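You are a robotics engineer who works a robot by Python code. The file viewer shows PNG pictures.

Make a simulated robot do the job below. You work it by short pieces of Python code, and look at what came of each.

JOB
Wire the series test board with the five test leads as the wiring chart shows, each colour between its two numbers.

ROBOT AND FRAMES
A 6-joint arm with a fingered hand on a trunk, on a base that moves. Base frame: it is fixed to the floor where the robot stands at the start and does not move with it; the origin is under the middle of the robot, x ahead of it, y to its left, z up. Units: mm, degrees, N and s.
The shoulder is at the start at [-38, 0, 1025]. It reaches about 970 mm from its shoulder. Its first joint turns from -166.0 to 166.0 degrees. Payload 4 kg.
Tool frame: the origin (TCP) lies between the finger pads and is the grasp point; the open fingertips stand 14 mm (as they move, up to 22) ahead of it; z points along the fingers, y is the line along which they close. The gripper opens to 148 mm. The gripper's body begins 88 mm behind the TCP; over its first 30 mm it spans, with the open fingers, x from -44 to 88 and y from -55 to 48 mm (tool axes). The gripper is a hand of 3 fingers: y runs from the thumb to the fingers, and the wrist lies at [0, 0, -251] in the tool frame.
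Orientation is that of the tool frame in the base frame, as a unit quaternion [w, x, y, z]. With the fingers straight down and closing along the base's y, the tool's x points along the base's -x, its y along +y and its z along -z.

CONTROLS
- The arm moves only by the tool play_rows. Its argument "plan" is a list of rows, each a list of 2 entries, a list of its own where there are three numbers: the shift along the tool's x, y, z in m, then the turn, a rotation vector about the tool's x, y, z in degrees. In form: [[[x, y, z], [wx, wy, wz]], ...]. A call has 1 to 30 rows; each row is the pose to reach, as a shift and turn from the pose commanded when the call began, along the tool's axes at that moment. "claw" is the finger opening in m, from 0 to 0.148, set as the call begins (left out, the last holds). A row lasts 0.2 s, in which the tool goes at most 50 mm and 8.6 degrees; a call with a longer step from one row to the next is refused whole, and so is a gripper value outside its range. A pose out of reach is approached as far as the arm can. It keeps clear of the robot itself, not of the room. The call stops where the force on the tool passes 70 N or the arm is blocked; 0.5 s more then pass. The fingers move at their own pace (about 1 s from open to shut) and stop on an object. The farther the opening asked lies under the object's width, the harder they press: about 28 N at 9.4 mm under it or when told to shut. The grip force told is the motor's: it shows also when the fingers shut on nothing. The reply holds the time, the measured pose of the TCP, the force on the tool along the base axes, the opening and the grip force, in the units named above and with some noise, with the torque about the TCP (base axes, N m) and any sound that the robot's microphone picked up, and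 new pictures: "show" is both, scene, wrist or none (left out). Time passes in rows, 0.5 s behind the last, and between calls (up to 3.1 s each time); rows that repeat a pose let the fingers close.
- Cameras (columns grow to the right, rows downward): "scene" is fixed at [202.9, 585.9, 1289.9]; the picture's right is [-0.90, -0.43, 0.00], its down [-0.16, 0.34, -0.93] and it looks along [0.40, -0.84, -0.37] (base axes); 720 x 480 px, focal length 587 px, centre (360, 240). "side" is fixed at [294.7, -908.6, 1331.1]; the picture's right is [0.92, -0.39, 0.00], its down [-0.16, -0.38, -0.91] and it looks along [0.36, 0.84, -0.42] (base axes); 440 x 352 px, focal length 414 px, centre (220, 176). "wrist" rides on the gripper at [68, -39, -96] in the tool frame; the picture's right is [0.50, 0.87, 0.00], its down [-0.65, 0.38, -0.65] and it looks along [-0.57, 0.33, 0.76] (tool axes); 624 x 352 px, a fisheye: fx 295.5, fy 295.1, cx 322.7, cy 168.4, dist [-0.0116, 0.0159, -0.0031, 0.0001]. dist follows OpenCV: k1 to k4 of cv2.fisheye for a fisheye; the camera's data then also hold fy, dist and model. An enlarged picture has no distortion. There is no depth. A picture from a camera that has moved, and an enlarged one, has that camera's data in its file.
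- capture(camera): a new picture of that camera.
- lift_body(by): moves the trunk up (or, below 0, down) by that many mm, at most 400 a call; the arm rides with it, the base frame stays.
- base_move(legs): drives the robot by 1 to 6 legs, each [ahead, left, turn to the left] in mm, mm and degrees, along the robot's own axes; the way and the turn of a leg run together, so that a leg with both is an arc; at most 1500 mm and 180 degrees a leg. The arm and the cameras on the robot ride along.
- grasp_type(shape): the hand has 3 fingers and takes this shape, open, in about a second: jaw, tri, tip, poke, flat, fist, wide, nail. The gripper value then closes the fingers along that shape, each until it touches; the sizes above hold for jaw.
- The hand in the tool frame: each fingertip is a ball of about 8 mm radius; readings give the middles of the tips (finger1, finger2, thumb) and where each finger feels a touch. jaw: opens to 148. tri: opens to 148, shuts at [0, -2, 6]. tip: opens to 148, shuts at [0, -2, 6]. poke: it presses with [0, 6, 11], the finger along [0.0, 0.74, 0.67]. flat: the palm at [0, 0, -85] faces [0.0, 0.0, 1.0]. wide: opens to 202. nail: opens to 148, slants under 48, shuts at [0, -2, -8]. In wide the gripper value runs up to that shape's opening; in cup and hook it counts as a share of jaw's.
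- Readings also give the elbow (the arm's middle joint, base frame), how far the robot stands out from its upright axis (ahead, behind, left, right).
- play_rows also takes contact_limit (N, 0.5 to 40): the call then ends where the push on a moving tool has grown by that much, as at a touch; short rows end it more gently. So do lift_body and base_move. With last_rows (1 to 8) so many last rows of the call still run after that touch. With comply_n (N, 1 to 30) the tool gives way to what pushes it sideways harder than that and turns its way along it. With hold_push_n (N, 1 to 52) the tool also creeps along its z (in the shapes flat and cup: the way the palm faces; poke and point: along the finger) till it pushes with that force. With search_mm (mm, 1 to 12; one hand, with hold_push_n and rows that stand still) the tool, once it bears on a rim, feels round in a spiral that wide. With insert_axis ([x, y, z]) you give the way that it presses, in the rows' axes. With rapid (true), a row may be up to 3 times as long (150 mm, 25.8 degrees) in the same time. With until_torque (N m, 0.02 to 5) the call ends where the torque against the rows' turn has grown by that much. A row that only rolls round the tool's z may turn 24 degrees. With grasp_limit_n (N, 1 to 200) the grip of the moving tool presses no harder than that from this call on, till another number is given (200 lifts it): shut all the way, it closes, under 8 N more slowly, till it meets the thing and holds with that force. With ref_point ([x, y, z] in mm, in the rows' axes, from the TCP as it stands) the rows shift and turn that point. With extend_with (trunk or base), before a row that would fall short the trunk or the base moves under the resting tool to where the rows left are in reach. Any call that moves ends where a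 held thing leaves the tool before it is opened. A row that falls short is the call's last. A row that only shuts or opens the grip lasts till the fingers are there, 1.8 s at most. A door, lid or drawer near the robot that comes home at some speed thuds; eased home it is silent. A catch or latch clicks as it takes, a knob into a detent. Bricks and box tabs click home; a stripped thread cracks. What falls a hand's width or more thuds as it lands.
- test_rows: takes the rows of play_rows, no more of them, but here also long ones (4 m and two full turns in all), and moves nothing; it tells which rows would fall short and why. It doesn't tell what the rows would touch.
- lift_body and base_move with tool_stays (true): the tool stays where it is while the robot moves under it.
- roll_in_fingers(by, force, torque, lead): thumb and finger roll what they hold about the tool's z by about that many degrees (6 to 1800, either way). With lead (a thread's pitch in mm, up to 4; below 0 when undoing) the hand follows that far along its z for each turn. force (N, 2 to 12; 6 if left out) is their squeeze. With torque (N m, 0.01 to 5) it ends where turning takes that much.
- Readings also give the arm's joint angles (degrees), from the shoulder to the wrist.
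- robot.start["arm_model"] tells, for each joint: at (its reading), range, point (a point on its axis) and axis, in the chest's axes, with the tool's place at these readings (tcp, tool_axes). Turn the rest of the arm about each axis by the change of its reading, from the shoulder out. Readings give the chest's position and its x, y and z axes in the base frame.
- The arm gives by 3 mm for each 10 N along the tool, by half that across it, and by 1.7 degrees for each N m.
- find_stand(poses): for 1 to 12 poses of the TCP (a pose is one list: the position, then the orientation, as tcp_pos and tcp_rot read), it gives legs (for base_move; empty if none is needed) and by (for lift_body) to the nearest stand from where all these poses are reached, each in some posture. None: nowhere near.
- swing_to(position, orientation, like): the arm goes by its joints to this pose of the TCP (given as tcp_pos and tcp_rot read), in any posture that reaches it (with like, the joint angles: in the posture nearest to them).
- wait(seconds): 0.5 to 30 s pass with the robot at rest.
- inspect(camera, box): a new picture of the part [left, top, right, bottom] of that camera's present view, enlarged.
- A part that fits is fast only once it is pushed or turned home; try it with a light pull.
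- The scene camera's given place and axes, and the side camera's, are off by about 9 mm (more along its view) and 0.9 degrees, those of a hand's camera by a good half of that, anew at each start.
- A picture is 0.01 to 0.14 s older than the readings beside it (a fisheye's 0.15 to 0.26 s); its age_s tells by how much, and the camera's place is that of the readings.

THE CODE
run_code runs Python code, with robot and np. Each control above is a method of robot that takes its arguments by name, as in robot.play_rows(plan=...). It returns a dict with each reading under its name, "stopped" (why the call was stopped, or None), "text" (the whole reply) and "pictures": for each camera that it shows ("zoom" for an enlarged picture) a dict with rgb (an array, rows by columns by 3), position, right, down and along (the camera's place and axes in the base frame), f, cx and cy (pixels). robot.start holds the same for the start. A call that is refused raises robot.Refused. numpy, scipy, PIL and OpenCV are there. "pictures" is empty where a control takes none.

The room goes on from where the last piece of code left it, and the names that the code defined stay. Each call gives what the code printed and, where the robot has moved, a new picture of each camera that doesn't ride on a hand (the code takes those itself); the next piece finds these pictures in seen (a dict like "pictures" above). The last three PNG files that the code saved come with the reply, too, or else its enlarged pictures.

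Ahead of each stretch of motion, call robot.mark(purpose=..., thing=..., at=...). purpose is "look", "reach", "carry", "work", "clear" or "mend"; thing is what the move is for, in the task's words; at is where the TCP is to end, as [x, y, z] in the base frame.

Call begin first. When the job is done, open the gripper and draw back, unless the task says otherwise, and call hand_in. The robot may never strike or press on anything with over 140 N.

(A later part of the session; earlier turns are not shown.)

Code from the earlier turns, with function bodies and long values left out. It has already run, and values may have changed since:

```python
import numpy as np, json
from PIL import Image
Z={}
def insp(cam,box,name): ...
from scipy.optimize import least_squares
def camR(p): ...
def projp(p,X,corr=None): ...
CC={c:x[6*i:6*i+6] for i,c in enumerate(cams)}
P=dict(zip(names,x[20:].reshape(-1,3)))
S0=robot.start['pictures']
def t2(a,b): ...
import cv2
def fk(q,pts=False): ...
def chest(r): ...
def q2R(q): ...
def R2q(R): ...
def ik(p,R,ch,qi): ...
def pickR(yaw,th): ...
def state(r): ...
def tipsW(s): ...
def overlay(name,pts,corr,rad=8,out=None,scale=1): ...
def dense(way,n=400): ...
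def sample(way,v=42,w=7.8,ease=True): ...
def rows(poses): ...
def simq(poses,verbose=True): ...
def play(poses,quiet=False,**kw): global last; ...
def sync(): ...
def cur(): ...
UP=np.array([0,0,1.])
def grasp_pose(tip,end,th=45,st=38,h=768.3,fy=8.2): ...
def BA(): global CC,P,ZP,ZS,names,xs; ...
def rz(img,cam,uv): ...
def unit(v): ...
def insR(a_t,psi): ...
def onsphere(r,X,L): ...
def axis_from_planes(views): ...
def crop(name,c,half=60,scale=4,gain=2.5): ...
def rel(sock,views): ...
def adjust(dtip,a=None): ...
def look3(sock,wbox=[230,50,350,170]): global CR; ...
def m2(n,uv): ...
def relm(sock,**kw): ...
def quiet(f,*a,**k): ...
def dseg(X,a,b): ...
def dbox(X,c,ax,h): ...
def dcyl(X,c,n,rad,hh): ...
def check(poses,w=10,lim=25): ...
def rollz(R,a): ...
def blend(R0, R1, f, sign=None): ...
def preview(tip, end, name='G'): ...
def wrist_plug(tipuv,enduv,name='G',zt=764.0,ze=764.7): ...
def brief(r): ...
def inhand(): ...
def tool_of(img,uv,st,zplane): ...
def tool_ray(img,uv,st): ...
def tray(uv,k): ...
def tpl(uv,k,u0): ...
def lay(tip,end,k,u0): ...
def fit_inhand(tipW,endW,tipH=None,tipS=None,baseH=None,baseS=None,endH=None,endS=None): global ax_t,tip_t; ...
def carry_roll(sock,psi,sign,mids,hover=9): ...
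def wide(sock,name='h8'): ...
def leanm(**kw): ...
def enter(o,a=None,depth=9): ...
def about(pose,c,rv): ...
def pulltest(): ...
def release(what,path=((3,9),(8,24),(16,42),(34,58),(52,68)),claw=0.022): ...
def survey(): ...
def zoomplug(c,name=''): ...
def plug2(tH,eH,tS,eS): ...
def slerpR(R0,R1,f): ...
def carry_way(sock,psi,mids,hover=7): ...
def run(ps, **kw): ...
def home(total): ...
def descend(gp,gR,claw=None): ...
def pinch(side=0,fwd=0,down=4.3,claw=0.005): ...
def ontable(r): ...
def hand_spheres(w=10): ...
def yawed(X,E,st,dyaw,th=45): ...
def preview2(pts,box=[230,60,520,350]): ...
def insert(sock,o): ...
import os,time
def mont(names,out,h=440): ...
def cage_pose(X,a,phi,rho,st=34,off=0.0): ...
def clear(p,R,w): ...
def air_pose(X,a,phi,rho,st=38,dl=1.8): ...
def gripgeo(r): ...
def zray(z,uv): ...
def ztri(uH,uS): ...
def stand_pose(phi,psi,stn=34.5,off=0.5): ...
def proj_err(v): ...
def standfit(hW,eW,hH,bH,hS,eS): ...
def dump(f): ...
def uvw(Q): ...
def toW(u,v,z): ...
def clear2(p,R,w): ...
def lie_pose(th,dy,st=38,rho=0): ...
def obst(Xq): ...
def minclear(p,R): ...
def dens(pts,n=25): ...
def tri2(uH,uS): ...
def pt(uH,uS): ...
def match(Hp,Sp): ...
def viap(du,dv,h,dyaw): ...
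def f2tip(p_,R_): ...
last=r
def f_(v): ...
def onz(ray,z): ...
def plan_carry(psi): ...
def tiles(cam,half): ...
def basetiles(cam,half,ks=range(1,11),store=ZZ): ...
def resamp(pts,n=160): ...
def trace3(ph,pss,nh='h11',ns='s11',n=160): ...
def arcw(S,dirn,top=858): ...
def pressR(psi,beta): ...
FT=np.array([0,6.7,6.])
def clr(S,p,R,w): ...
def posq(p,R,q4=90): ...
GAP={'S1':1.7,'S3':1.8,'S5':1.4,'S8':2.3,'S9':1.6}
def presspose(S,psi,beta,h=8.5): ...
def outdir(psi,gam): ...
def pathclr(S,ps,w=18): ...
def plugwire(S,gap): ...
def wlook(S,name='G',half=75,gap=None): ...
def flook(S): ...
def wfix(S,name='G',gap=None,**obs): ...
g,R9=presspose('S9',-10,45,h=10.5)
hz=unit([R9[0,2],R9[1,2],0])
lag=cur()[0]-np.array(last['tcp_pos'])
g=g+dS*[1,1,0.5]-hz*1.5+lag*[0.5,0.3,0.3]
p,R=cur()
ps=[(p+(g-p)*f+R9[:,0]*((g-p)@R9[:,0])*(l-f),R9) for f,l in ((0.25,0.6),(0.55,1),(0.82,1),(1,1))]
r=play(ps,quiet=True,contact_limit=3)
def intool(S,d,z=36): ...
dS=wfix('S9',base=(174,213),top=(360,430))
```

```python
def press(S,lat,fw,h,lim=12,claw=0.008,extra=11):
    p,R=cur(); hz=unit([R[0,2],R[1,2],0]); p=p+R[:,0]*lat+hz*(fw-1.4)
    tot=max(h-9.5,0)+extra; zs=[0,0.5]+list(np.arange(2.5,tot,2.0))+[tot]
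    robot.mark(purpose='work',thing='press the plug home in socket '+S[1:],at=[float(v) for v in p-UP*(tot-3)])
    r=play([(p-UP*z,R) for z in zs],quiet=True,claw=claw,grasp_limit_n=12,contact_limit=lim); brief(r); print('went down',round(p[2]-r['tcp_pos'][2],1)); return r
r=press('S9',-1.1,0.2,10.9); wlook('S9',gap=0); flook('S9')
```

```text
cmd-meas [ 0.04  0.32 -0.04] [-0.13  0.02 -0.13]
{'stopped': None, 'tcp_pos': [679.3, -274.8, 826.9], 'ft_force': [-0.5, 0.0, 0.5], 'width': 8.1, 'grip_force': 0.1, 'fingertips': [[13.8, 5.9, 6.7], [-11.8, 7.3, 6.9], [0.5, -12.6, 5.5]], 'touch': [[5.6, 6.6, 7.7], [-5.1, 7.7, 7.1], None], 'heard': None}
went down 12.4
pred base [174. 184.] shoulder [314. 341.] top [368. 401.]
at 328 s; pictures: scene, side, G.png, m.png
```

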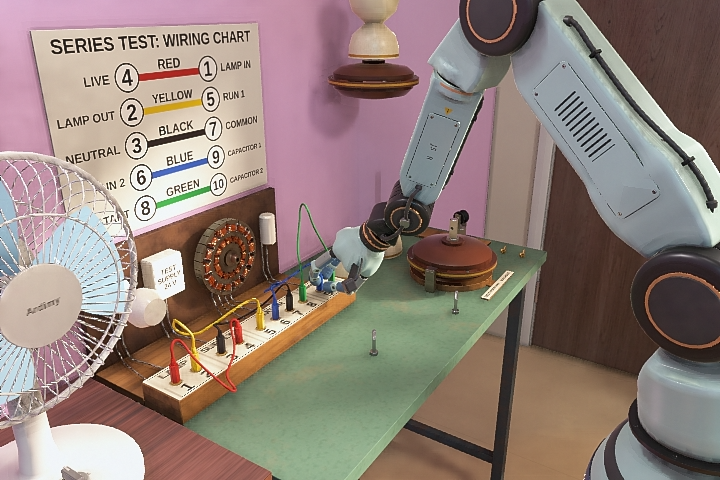

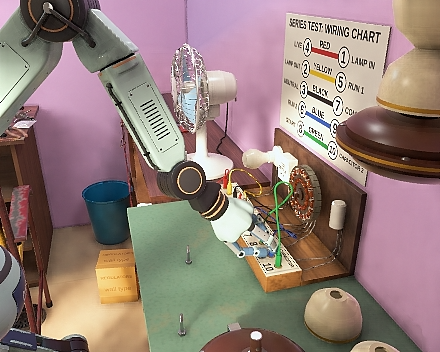

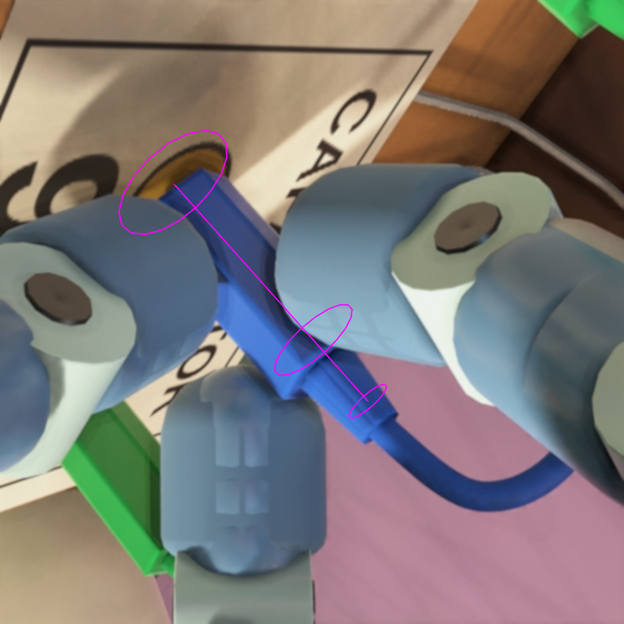

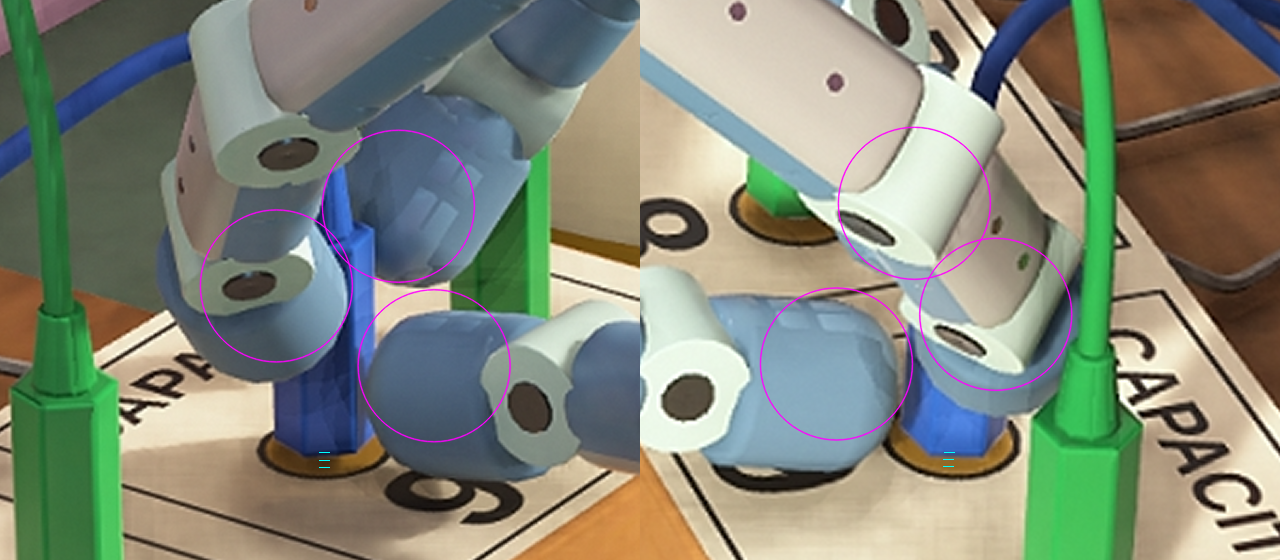

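```python
p,R=cur(); hz=unit([R[0,2],R[1,2],0]); p=p+hz*1.6
robot.mark(purpose='work',thing='press the plug home in socket 9',at=[float(v) for v in p-UP*2])
r=play([(p,R),(p,R)],quiet=True,claw=0.0,grasp_limit_n=22); brief(r); wlook('S9',gap=0); flook('S9')
```

```text
cmd-meas [ 2.41 -0.05  0.26] [-0.13  0.02 -0.13]
{'stopped': None, 'tcp_pos': [678.5, -274.7, 826.6], 'ft_force': [-0.6, 2.7, 0.0], 'width': 4.9, 'grip_force': 21.8, 'fingertips': [[10.2, 3.1, 5.3], [-9.1, 3.6, 4.7], [0.5, -2.8, 2.6]], 'touch': [[5.3, 3.7, 8.2], [-5.4, 3.5, 8.8], None], 'heard': None}
pred base [171. 182.] shoulder [312. 339.] top [366. 400.]
at 329 s; pictures: scene, side, G.png, m.png
```

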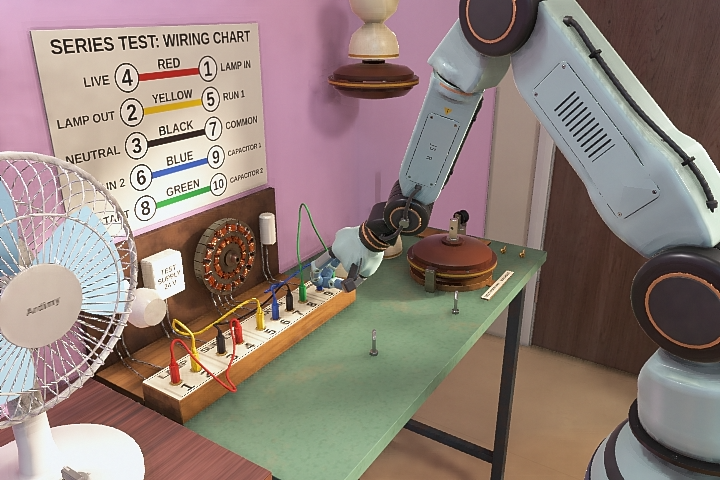

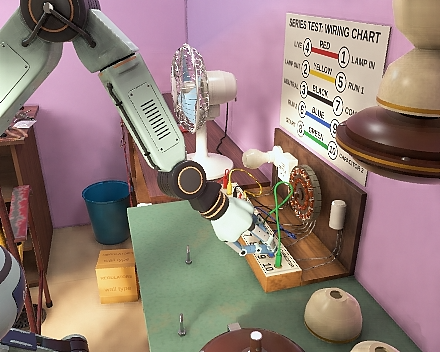

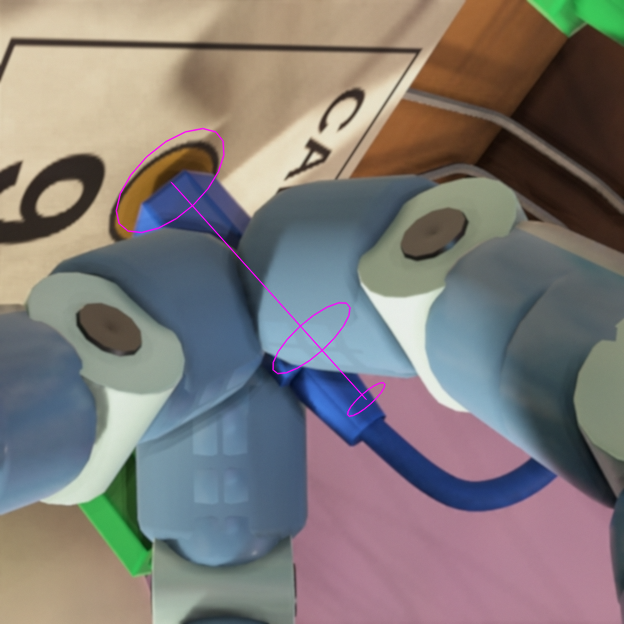

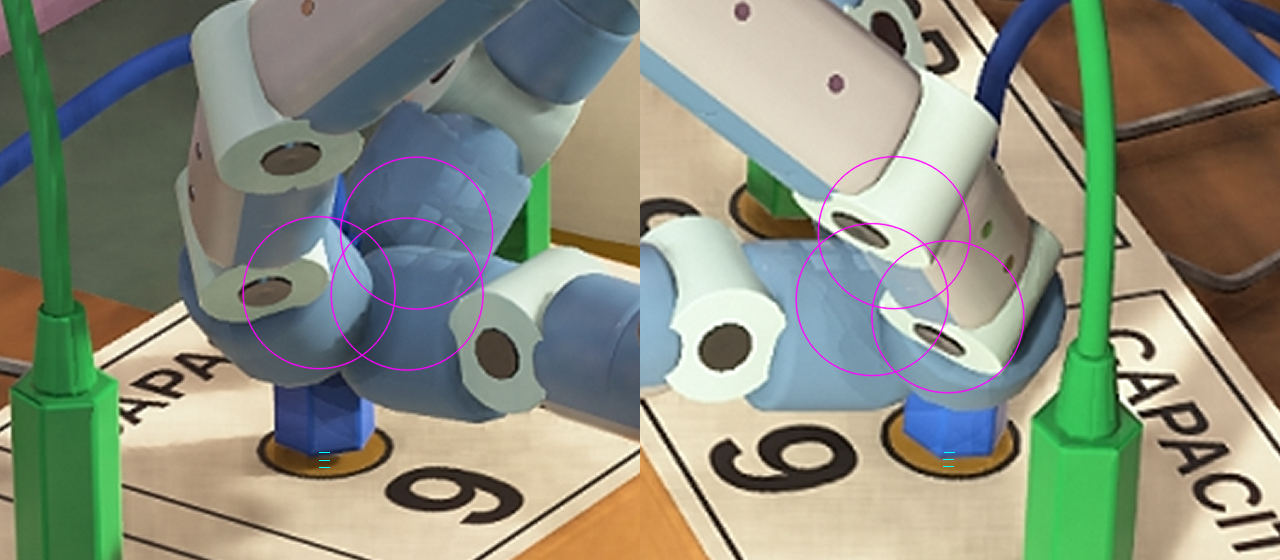

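```python
def push(S,tot=8.5,lim=12):
    p,R=cur(); zs=list(np.arange(1.7,tot-0.5,1.7))+[tot]; z0=last['tcp_pos'][2]
    robot.mark(purpose='work',thing='press the plug home in socket '+S[1:],at=[float(v) for v in p-UP*4])
    r=play([(p-UP*z,R) for z in zs],quiet=True,contact_limit=lim); brief(r); print('went down',round(z0-r['tcp_pos'][2],1)); return r
r=push('S9'); wlook('S9',gap=0); flook('S9')
```

```text
cmd-meas [ 1.1  -0.3  -0.87] [0. 0. 0.]
{'stopped': "stopped in row 5: the force on the tool changed by as much as was asked; the commanded pose now lies on the row's line, as far along as the tool got", 'tcp_pos': [679.0, -274.7, 824.9], 'ft_force': [-4.0, 1.4, 2.5], 'width': 5.5, 'grip_force': 22.2, 'fingertips': [[10.5, 4.2, 5.0], [-9.0, 3.7, 4.5], [-0.1, -2.3, 2.9]], 'touch': [[6.0, 4.9, 10.0], None, [-1.1, 0.4, 7.1]], 'heard': None}
went down 1.7
pred base [170. 179.] shoulder [313. 338.] top [369. 399.]
at 331 s; pictures: scene, side, G.png, m.png
```

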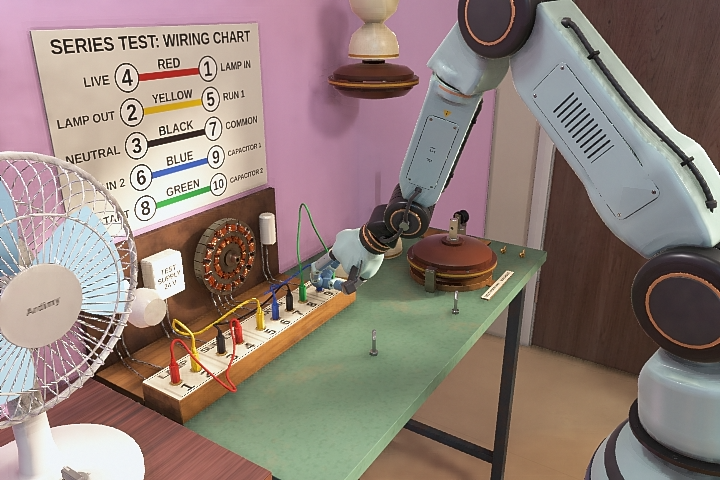

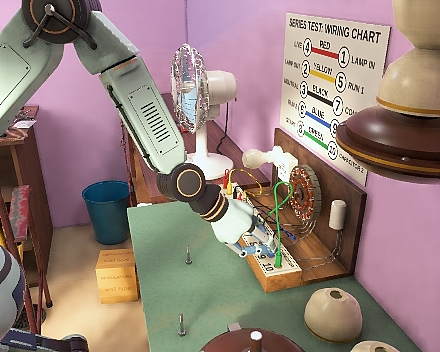

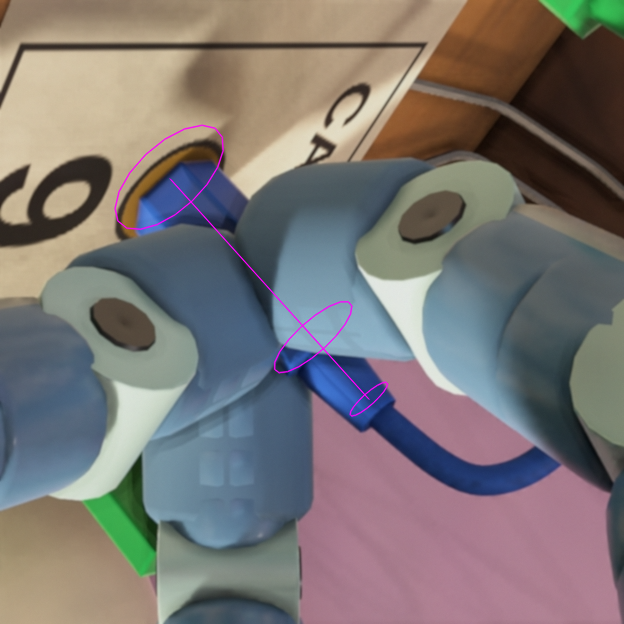

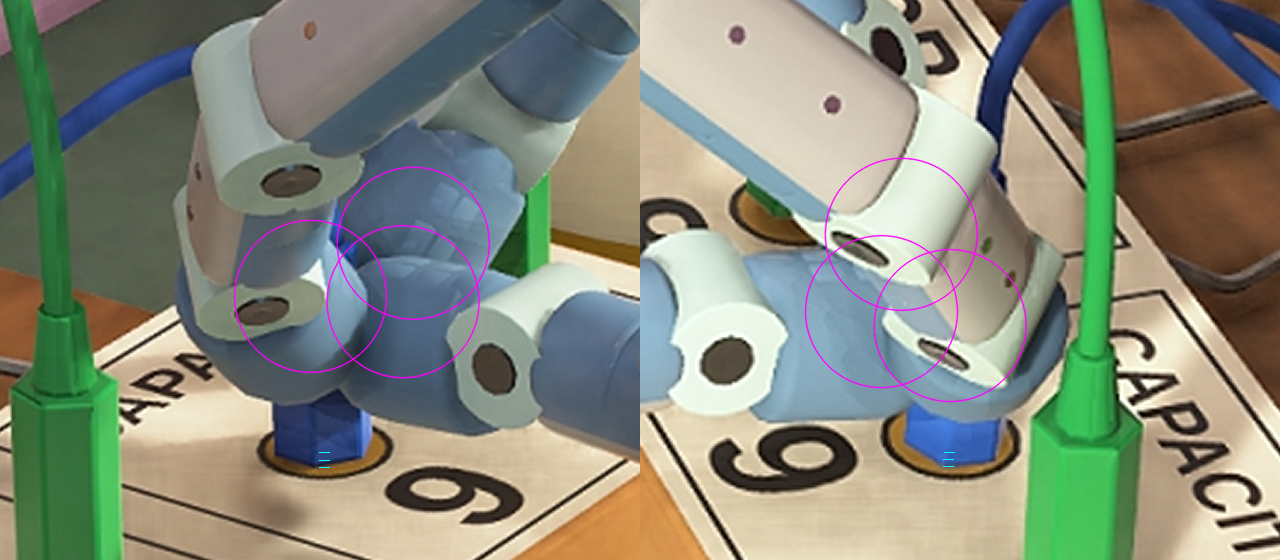

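```python
def letgo(S,back=0.0,claw=0.018):
    p,R=cur(); hz=unit([R[0,2],R[1,2],0]); p=p-hz*back
    robot.mark(purpose='clear',thing='the plug in socket '+S[1:],at=[float(v) for v in p])
    r=play([(p,R)],claw=claw,quiet=True); brief(r); return r
r=letgo('S9',back=1.0); wlook('S9',gap=0); flook('S9')
for psi,beta in [(5,45),(0,45),(8,45),(5,50)]:
    g,R=presspose('S8',psi,beta,h=-3.5); print(psi,beta,posq(g,R)[3:],end=' '); pathclr('S8',[(g+outdir(psi,25)*s,R) for s in (40,30,20,12,6,0)])
```

```text
cmd-meas [-0.89 -1.13  0.83] [-0.09 -0.43  0.33]
{'stopped': None, 'tcp_pos': [680.0, -273.7, 823.2], 'ft_force': [-0.1, -0.1, 1.0], 'width': 17.5, 'grip_force': 0.1, 'fingertips': [[15.6, 8.6, 5.9], [-15.0, 9.3, 7.6], [0.3, -16.1, 4.7]], 'touch': [None, None, [0.5, -22.0, 10.4]], 'heard': None}
pred base [167. 180.] shoulder [311. 338.] top [367. 400.]
5 45 [ 123.72   27.81 -144.8 ] cord 3.6 blue 5 | plugs 2.8 | strip -1.4
0 45 [ 134.36   25.45 -149.94] cord 2.3 black 5 | plugs 0.9 | strip -1.4
8 45 [ 117.9    29.36 -142.21] cord 1.6 blue 5 | plugs 4.0 | strip -1.4
5 50 [ 109.82   22.   -130.33] cord 1.8 blue 5 | plugs 1.8 | strip 0.2
at 333 s; pictures: scene, side, G.png, m.png
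```

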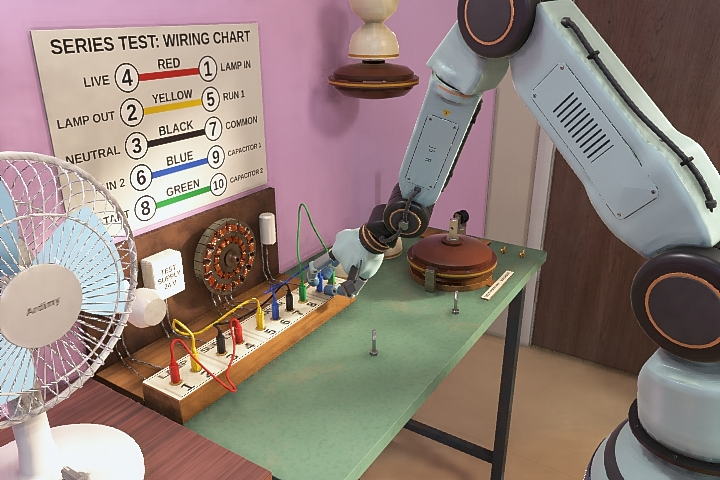

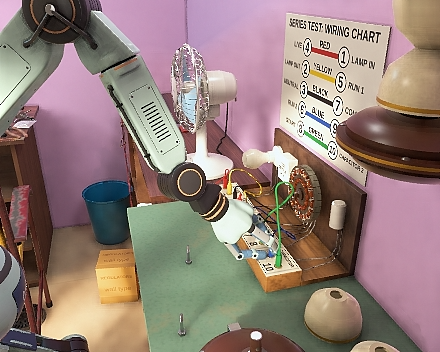

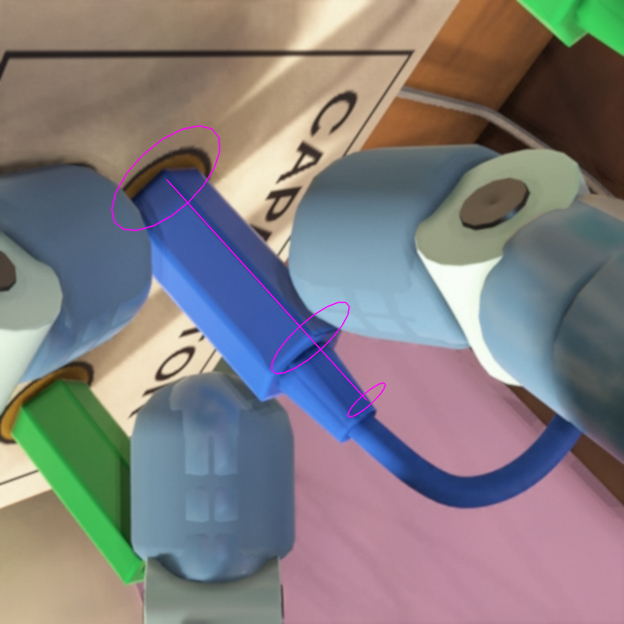

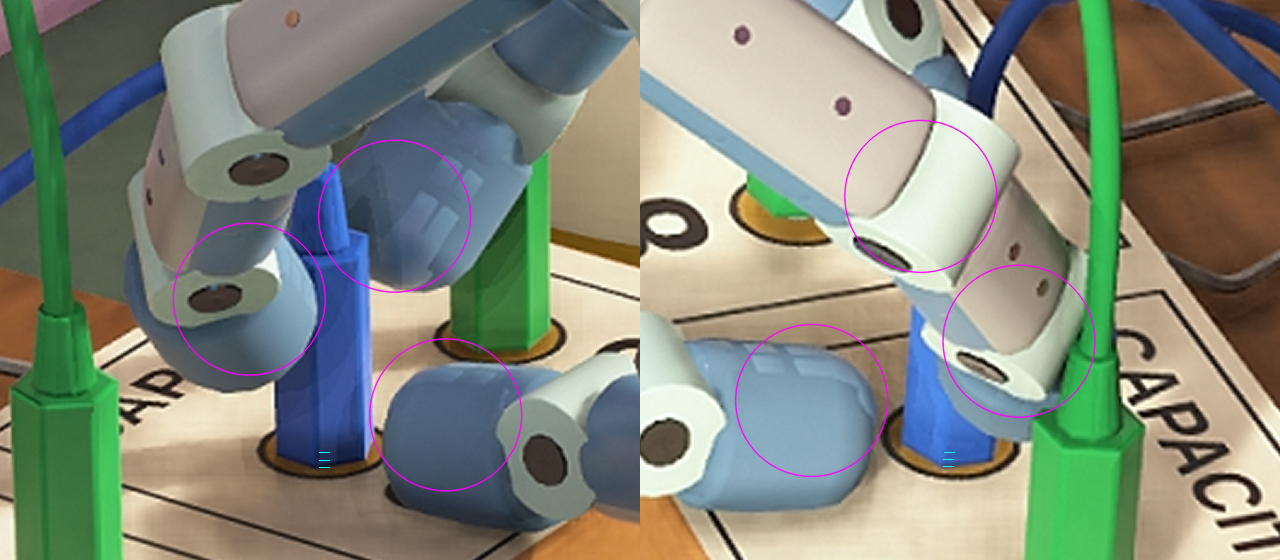

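```python
p,R=cur(); g,R8=presspose('S8',6,45,h=-2.0); g=g+np.array([-1.5,-2,0]); d9=outdir(-10,25); d8=outdir(6,20)
way=[(p,R),(p+d9*12+UP*1.5,R),(p+d9*30+[0,2,2],slerpR(R,R8,0.1)),((p+d9*40+g+d8*40)/2+UP*2,slerpR(R,R8,0.55)),(g+d8*30+[0,-2,0],slerpR(R,R8,0.97)),(g+d8*19,R8)]
ps=sample(way,v=15,w=5); check(ps,19,25); pathclr('S9',ps[:4],19); pathclr('S8',ps[3:],19)
for q,Q in ps: print(np.round(q))
robot.mark(purpose='mend',thing='reach to press home the green plug standing proud in socket 8',at=[float(v) for v in g])
r=play(ps+[ps[-1]],quiet=True); brief(r)
wlook('S8'); flook('S8')
```

```text
n 8 qmin [  25.   23.  118.  121.   24. -154.    0.] qmax [  27.   27.  123.  144.   30. -145.    0.] step [1. 2. 2. 7. 2. 3. 0.] 
 qend [  25.8   25.9  118.8  121.1   29.6 -144.6    0. ]
{'strip': (0.7, 'finger', 0), 'plugS10': (4.2, 'finger', 0), 'plugS9': (-0.1, 'finger', 0), 'plugS7': (19.8, 'finger', 7), 'plugS8': (9.2, 'finger', 7)}
cord 4.4 green 0 | plugs 3.4 | strip 0.7
cord 13.1 blue 4 | plugs 13.9 | strip 6.2
[ 673. -274.  828.]
[ 661. -271.  834.]
[ 651. -266.  840.]
[ 647. -254.  842.]
[ 648. -243.  842.]
[ 656. -232.  838.]
[ 665. -228.  835.]
[ 669. -227.  833.]
cmd-meas [-1.05  0.    0.29] [ 0.21 -0.36  0.46]
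{'stopped': None, 'tcp_pos': [670.1, -227.1, 833.1], 'ft_force': [0.1, -0.3, -1.2], 'width': 17.6, 'grip_force': 0.0, 'fingertips': [[14.9, 8.6, 6.1], [-15.2, 9.2, 5.9], [0.4, -17.1, 5.2]], 'touch': None, 'heard': None}
pred base [183. 207.] shoulder [320. 356.] top [369. 410.]
at 335 s; pictures: scene, side, G.png, m.png
```

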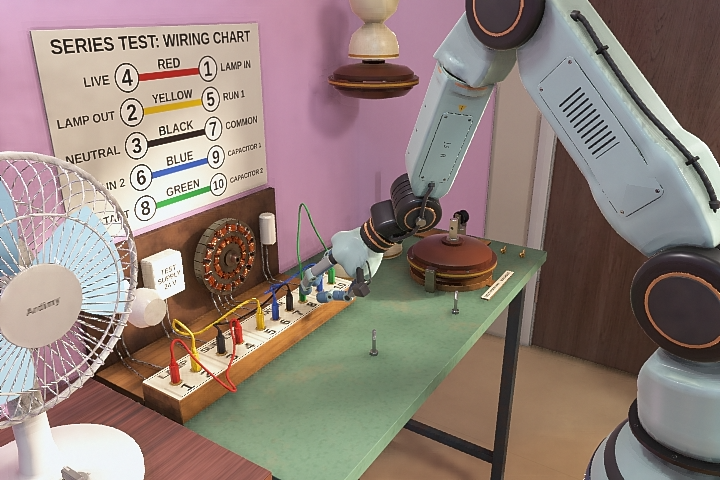

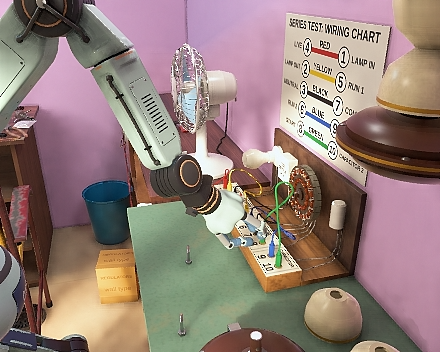

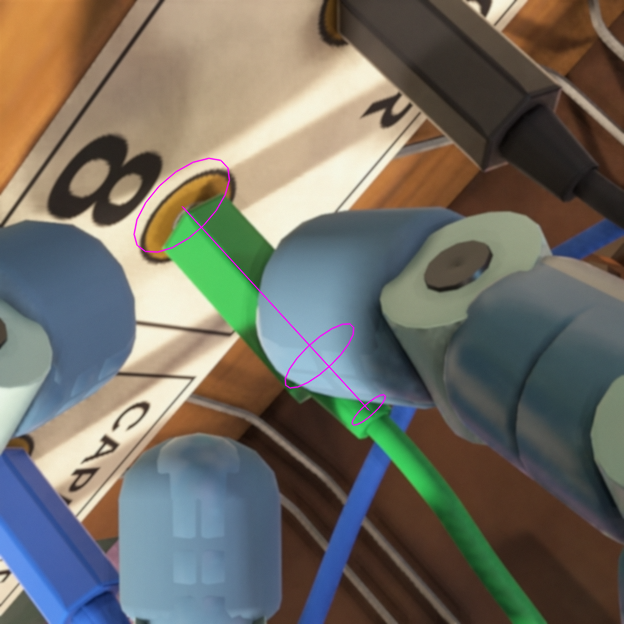

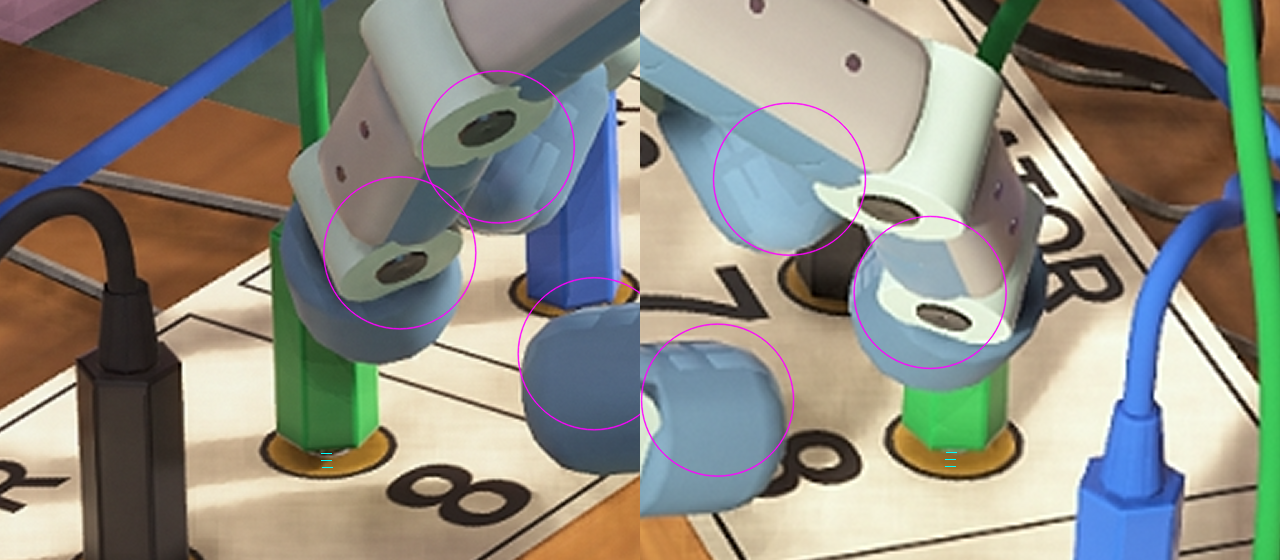

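```python
def slidein(S,d,h_t=-2.0,fw_t=-0.2,claw=None,lim=3.5):
    lat,fw,h=intool(S,d,z=28); p,R=cur(); hz=unit([R[0,2],R[1,2],0]); lag=p-np.array(last['tcp_pos'])
    D=R[:,0]*lat+hz*(fw-fw_t)-UP*(h-h_t)-lag*0.5; g=p+D
    ps=[(p+D*f+R[:,0]*(D@R[:,0])*(l-f),R) for f,l in ((0.25,0.6),(0.55,1),(0.82,1),(1,1))]
    robot.mark(purpose='mend',thing='reach to press home the plug standing proud in socket '+S[1:],at=[float(v) for v in g])
    kw={'claw':claw} if claw else {}
    r=play(ps,quiet=True,contact_limit=lim,**kw); brief(r); return r
dS=wfix('S8',base=(188,217),top=(375,425))
r=slidein('S8',dS,claw=0.021); wlook('S8'); flook('S8')
```

```text
plug shift in arm frame [ 0.21 -0.7   1.66]
lateral 1.6  ahead 18.6  above shoulder 2.5
cmd-meas [0.44 0.27 2.16] [ 0.21 -0.36  0.46]
{'stopped': None, 'tcp_pos': [687.7, -223.8, 826.6], 'ft_force': [0.5, -0.2, -0.2], 'width': 20.6, 'grip_force': 0.0, 'fingertips': [[16.6, 8.7, 5.8], [-15.7, 9.8, 6.1], [0.0, -19.1, 5.2]], 'touch': None, 'heard': None}
pred base [180. 178.] shoulder [329. 350.] top [383. 411.]
at 336 s; pictures: scene, side, G.png, m.png
```

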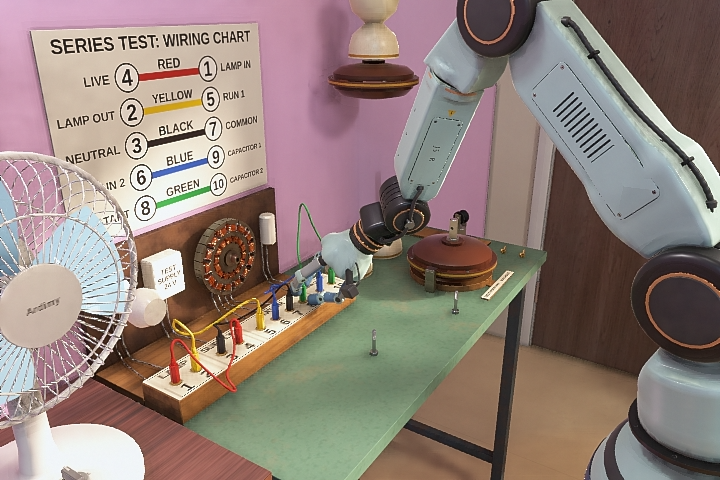

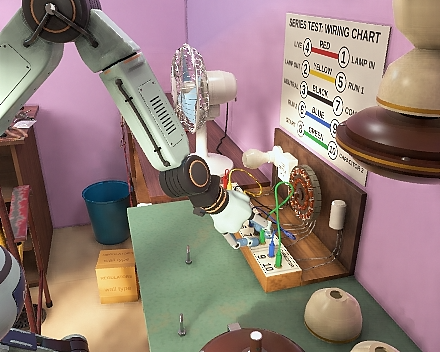

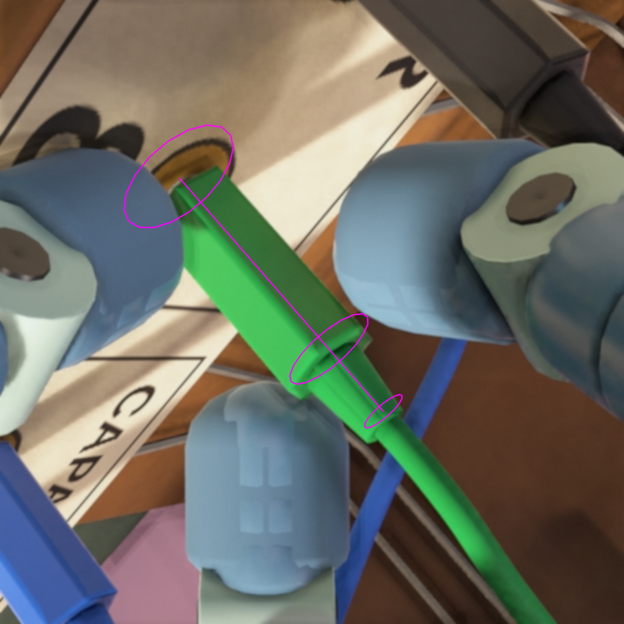

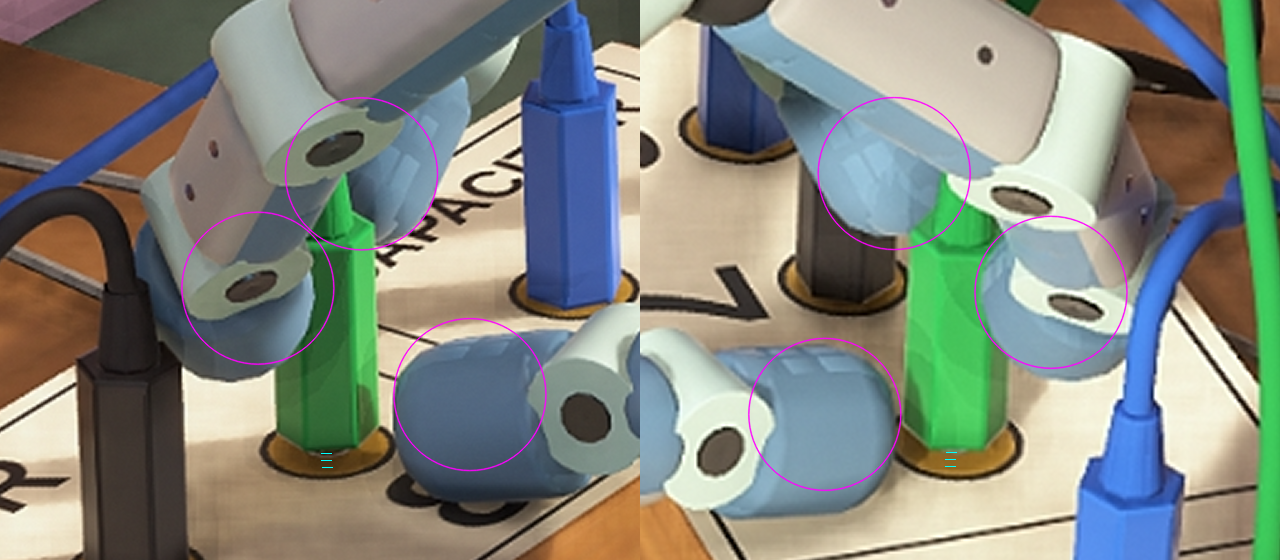

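```python
def nip(S,d,fw_t=-0.2):
    lat,fw,h=intool(S,d,z=26); p,R=cur(); hz=unit([R[0,2],R[1,2],0])
    p=p+R[:,0]*np.clip(lat*0.8,-2,2)+hz*np.clip((fw-fw_t)*0.8,-2,2)
    robot.mark(purpose='work',thing='press the plug home in socket '+S[1:],at=[float(v) for v in p-UP*3])
    r=play([(p,R),(p-UP*0.7,R)],quiet=True,claw=0.0,grasp_limit_n=22); brief(r); return r
dS=wfix('S8',shoulder=(335,366),top=(387,426))
r=nip('S8',dS)
if r['touch'] and r['touch'][0] and r['touch'][1] and abs(r['ft_force'][2])<5 and r['stopped'] is None: r=push('S8',tot=9.5)
wlook('S8',gap=0); flook('S8')
```

```text
plug shift in arm frame [ 1.25 -1.51  1.21]
lateral -1.5  ahead 1.8  above shoulder -3.6
cmd-meas [-0.78  1.04  1.06] [ 0.07 -0.58  0.4 ]
{'stopped': None, 'tcp_pos': [690.6, -225.6, 827.0], 'ft_force': [-2.6, 0.4, -0.3], 'width': 8.7, 'grip_force': 21.6, 'fingertips': [[11.1, 5.6, 6.8], [-11.2, 6.4, 5.3], [-0.2, -10.7, 5.6]], 'touch': [[5.7, 5.4, 6.1], [-6.4, 5.8, 5.0], [0.4, -7.0, 9.8]], 'heard': None}
cmd-meas [ 1.38 -0.12 -1.08] [0. 0. 0.]
{'stopped': "stopped in row 6: the force on the tool changed by as much as was asked; the commanded pose now lies on the row's line, as far along as the tool got", 'tcp_pos': [687.8, -225.1, 822.4], 'ft_force': [-5.2, 1.2, 3.1], 'width': 9.5, 'grip_force': 22.3, 'fingertips': [[10.8, 5.3, 4.7], [-9.6, 5.3, 5.0], [0.1, -6.4, 3.1]], 'touch': [[6.7, 4.9, 5.0], [-5.9, 5.5, 5.5], [0.4, -4.9, 9.6]], 'heard': None}
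went down 4.6
pred base [170. 173.] shoulder [312. 336.] top [368. 399.]
at 339 s; pictures: scene, side, G.png, m.png
```

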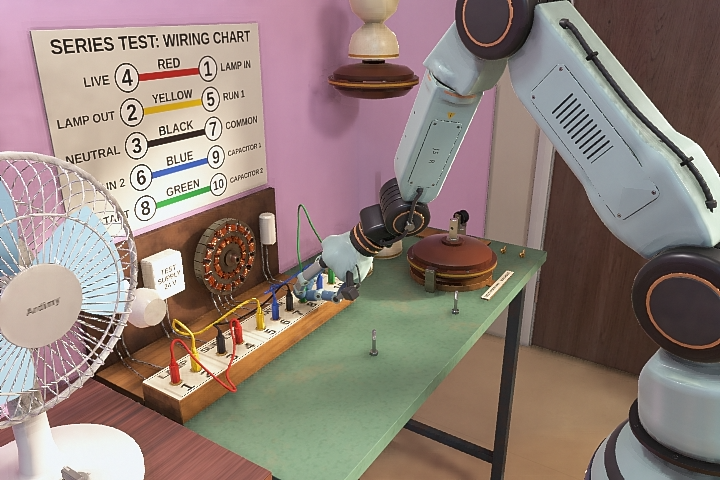

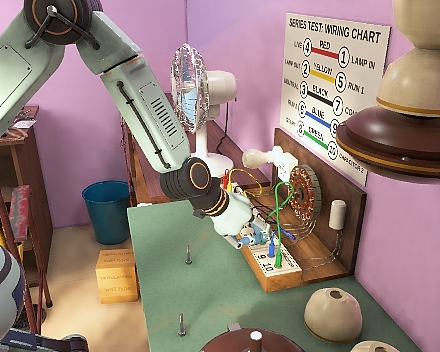

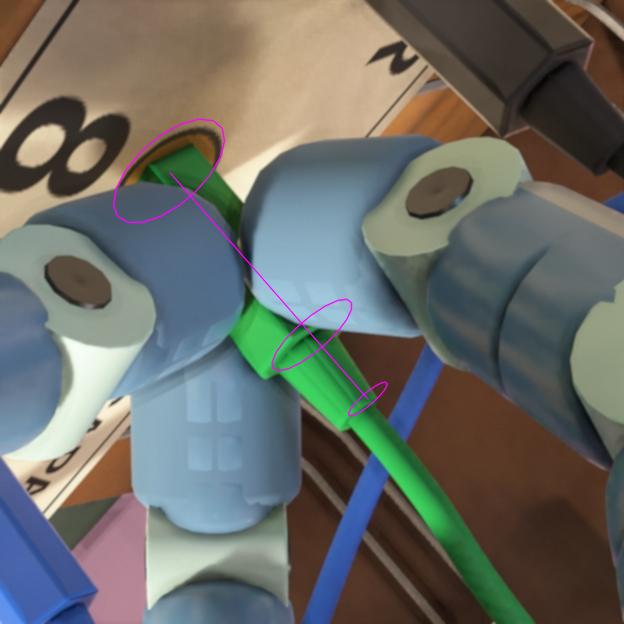

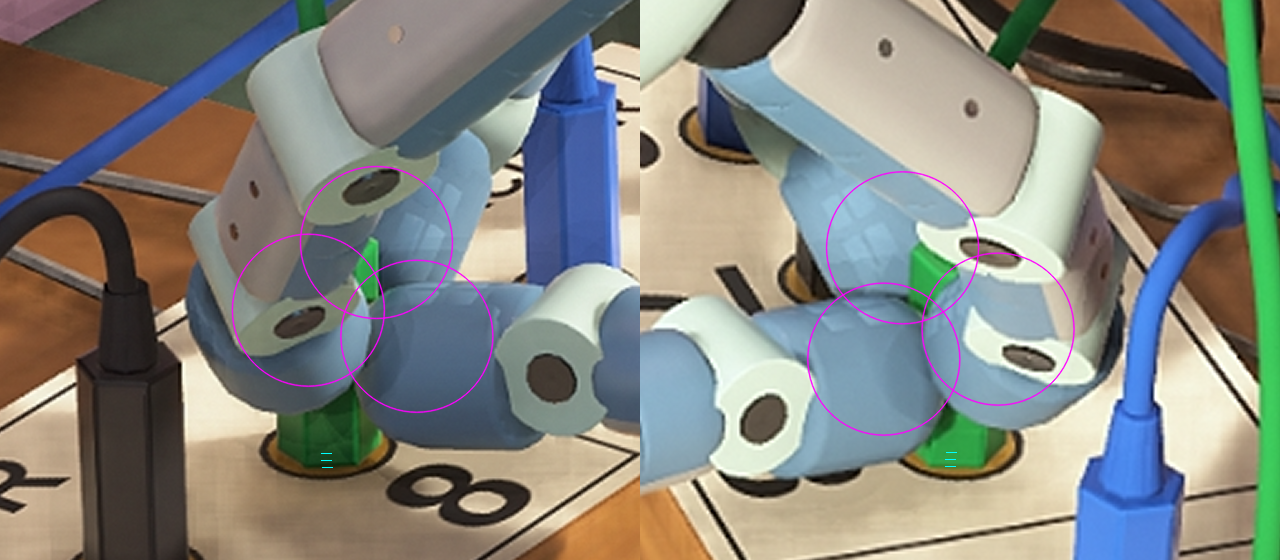

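```python
r=letgo('S8',back=1.0); flook('S8')
for S,psis in [('S5',(-7,5,15,22,30,38)),('S3',(-35,-25,-15,-7,5,15,25)),('S1',(-7,5,12,20,28,36))]:
    print(S)
    for beta in (45,55,65,75,85):
        row=[]
        for psi in psis:
            p,R=presspose(S,psi,beta,h=-2); best=None
            for gam in (10,25,40,55,70,90):
                d=outdir(psi,gam); cs=[clr(S,p+d*s,R,19) for s in (0,6,12,20,30,42,56)]+[clr(S,p-UP*4,R,17)]
                sc=(min(c[0] for c in cs),min(c[2] for c in cs),gam,min(c[0] for c in cs[1:-1])+min(c[2] for c in cs[1:-1]))
                if best is None or (min(sc[0]+4,sc[1])+0.05*sc[3])>(min(best[0]+4,best[1])+0.05*best[3]): best=sc
            v=posq(p,R); row.append('%3d:c%3d p%3d g%2d q%4d,%2d'%(psi,best[0],best[1],best[2],v[3],v[4]))
        print(' b',beta,'|'.join(row))
```

```text
cmd-meas [ 0.48 -0.62 -0.48] [-0.03  0.03  0.07]
{'stopped': None, 'tcp_pos': [687.7, -224.7, 821.8], 'ft_force': [0.0, -0.4, 0.1], 'width': 16.3, 'grip_force': 0.1, 'fingertips': [[13.9, 8.5, 5.9], [-12.8, 7.1, 4.5], [0.1, -9.7, 3.5]], 'touch': None, 'heard': None}
S5
 b 45  -7:c  0 p -1 g10 q-174,21|  5:c -4 p -3 g70 q 151,22| 15:c -9 p -2 g70 q 126,26| 22:c -9 p -1 g70 q 112,30| 30:c -8 p  1 g90 q  99,34| 38:c -4 p  4 g90 q  87,39
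 b 55  -7:c -2 p -2 g25 q-161, 3|  5:c -7 p -2 g70 q 108, 9| 15:c -6 p  0 g70 q  89,16| 22:c -5 p  2 g70 q  81,21| 30:c -2 p  5 g70 q  73,27| 38:c  2 p  9 g70 q  67,33
 b 65  -7:c -6 p -2 g25 q  -2,13|  5:c -5 p  0 g70 q  24,15| 15:c -2 p  2 g70 q  36,19| 22:c  0 p  5 g70 q  40,23| 30:c  3 p  9 g70 q  42,28| 38:c  3 p 10 g70 q  42,33
 b 75  -7:c-10 p -2 g25 q   0,30|  5:c -4 p  1 g55 q   7,30| 15:c  0 p  4 g55 q  13,32| 22:c  1 p  5 g55 q  16,34| 30:c  2 p 10 g70 q  18,36| 38:c  4 p 10 g70 q  20,39
 b 85  -7:c -8 p -1 g90 q   0,46|  5:c -8 p  3 g55 q   2,46| 15:c -3 p  7 g70 q   3,47| 22:c  0 p  8 g70 q   4,47| 30:c  2 p  9 g70 q   5,48| 38:c  3 p 10 g70 q   6,49
S3
 b 45 -35:c -6 p  6 g55 q -91,36|-25:c -9 p  3 g70 q-107,30|-15:c-10 p  0 g90 q-127,25| -7:c-10 p -1 g90 q-147,21|  5:c-10 p -3 g90 q 177,20| 15:c -9 p -2 g90 q 147,21| 25:c -8 p -4 g10 q 121,25
 b 55 -35:c -2 p  5 g40 q -68,30|-25:c -5 p  2 g55 q -76,23|-15:c -7 p -1 g70 q -86,15| -7:c -9 p -2 g90 q -98, 9|  5:c-10 p -2 g90 q 168, 2| 15:c-10 p  0 g90 q  97, 8| 25:c-10 p  3 g90 q  82,16
 b 65 -35:c -2 p  3 g40 q -40,31|-25:c -2 p  0 g55 q -38,25|-15:c -5 p -2 g70 q -32,20| -7:c -7 p -2 g90 q -23,16|  5:c -9 p  0 g90 q   0,14| 15:c -9 p  2 g90 q  20,16| 25:c -9 p  6 g70 q  31,20
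 b 75 -35:c -2 p  0 g55 q -18,39|-25:c -2 p -2 g55 q -16,35|-15:c -2 p -3 g70 q -11,33| -7:c -4 p -2 g90 q  -7,32|  5:c -5 p  1 g90 q   0,31| 15:c -6 p  5 g90 q   5,32| 25:c -7 p  9 g90 q  10,33
 b 85 -35:c -3 p -1 g55 q  -5,50|-25:c -3 p -3 g70 q  -4,49|-15:c -5 p -3 g70 q  -3,48| -7:c -5 p -1 g90 q  -2,48|  5:c -7 p  3 g90 q   0,48| 15:c -7 p  7 g90 q   0,48| 25:c -9 p 10 g90 q   1,48
S1
 b 45  -7:c-10 p -1 g90 q-122,24|  5:c -9 p -3 g40 q-153,18| 12:c-11 p -2 g90 q-176,17| 20:c -9 p -1 g25 q 155,17| 28:c-10 p  0 g55 q 130,20| 36:c -9 p  1 g40 q 111,24
 b 55  -7:c -9 p -2 g70 q -78,16|  5:c-10 p -2 g90 q -86, 7| 12:c-10 p  0 g70 q -86, 1| 20:c-10 p  1 g90 q  79, 4| 28:c -9 p -1 g25 q  74,11| 36:c-12 p  8 g90 q  69,17
 b 65  -7:c -9 p -2 g70 q -32,22|  5:c-10 p  0 g25 q -18,18| 12:c-10 p  1 g90 q  -6,17| 20:c-11 p  4 g90 q   8,18| 28:c-13 p  8 g90 q  19,20| 36:c -9 p  6 g55 q  27,24
 b 75  -7:c -9 p -2 g55 q -13,36|  5:c-10 p  1 g90 q  -7,34| 12:c-12 p  4 g90 q  -3,34| 20:c-11 p  7 g90 q   0,34| 28:c-11 p 10 g90 q   4,35| 36:c -9 p 10 g70 q   8,37
 b 85  -7:c-10 p -1 g70 q  -5,51|  5:c-12 p  3 g90 q  -3,51| 12:c-10 p  5 g90 q  -2,51| 20:c -7 p  8 g90 q  -1,51| 28:c-10 p 11 g90 q   0,51| 36:c -9 p  0 g40 q   0,52
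at 340 s; pictures: scene, side, m.png
```

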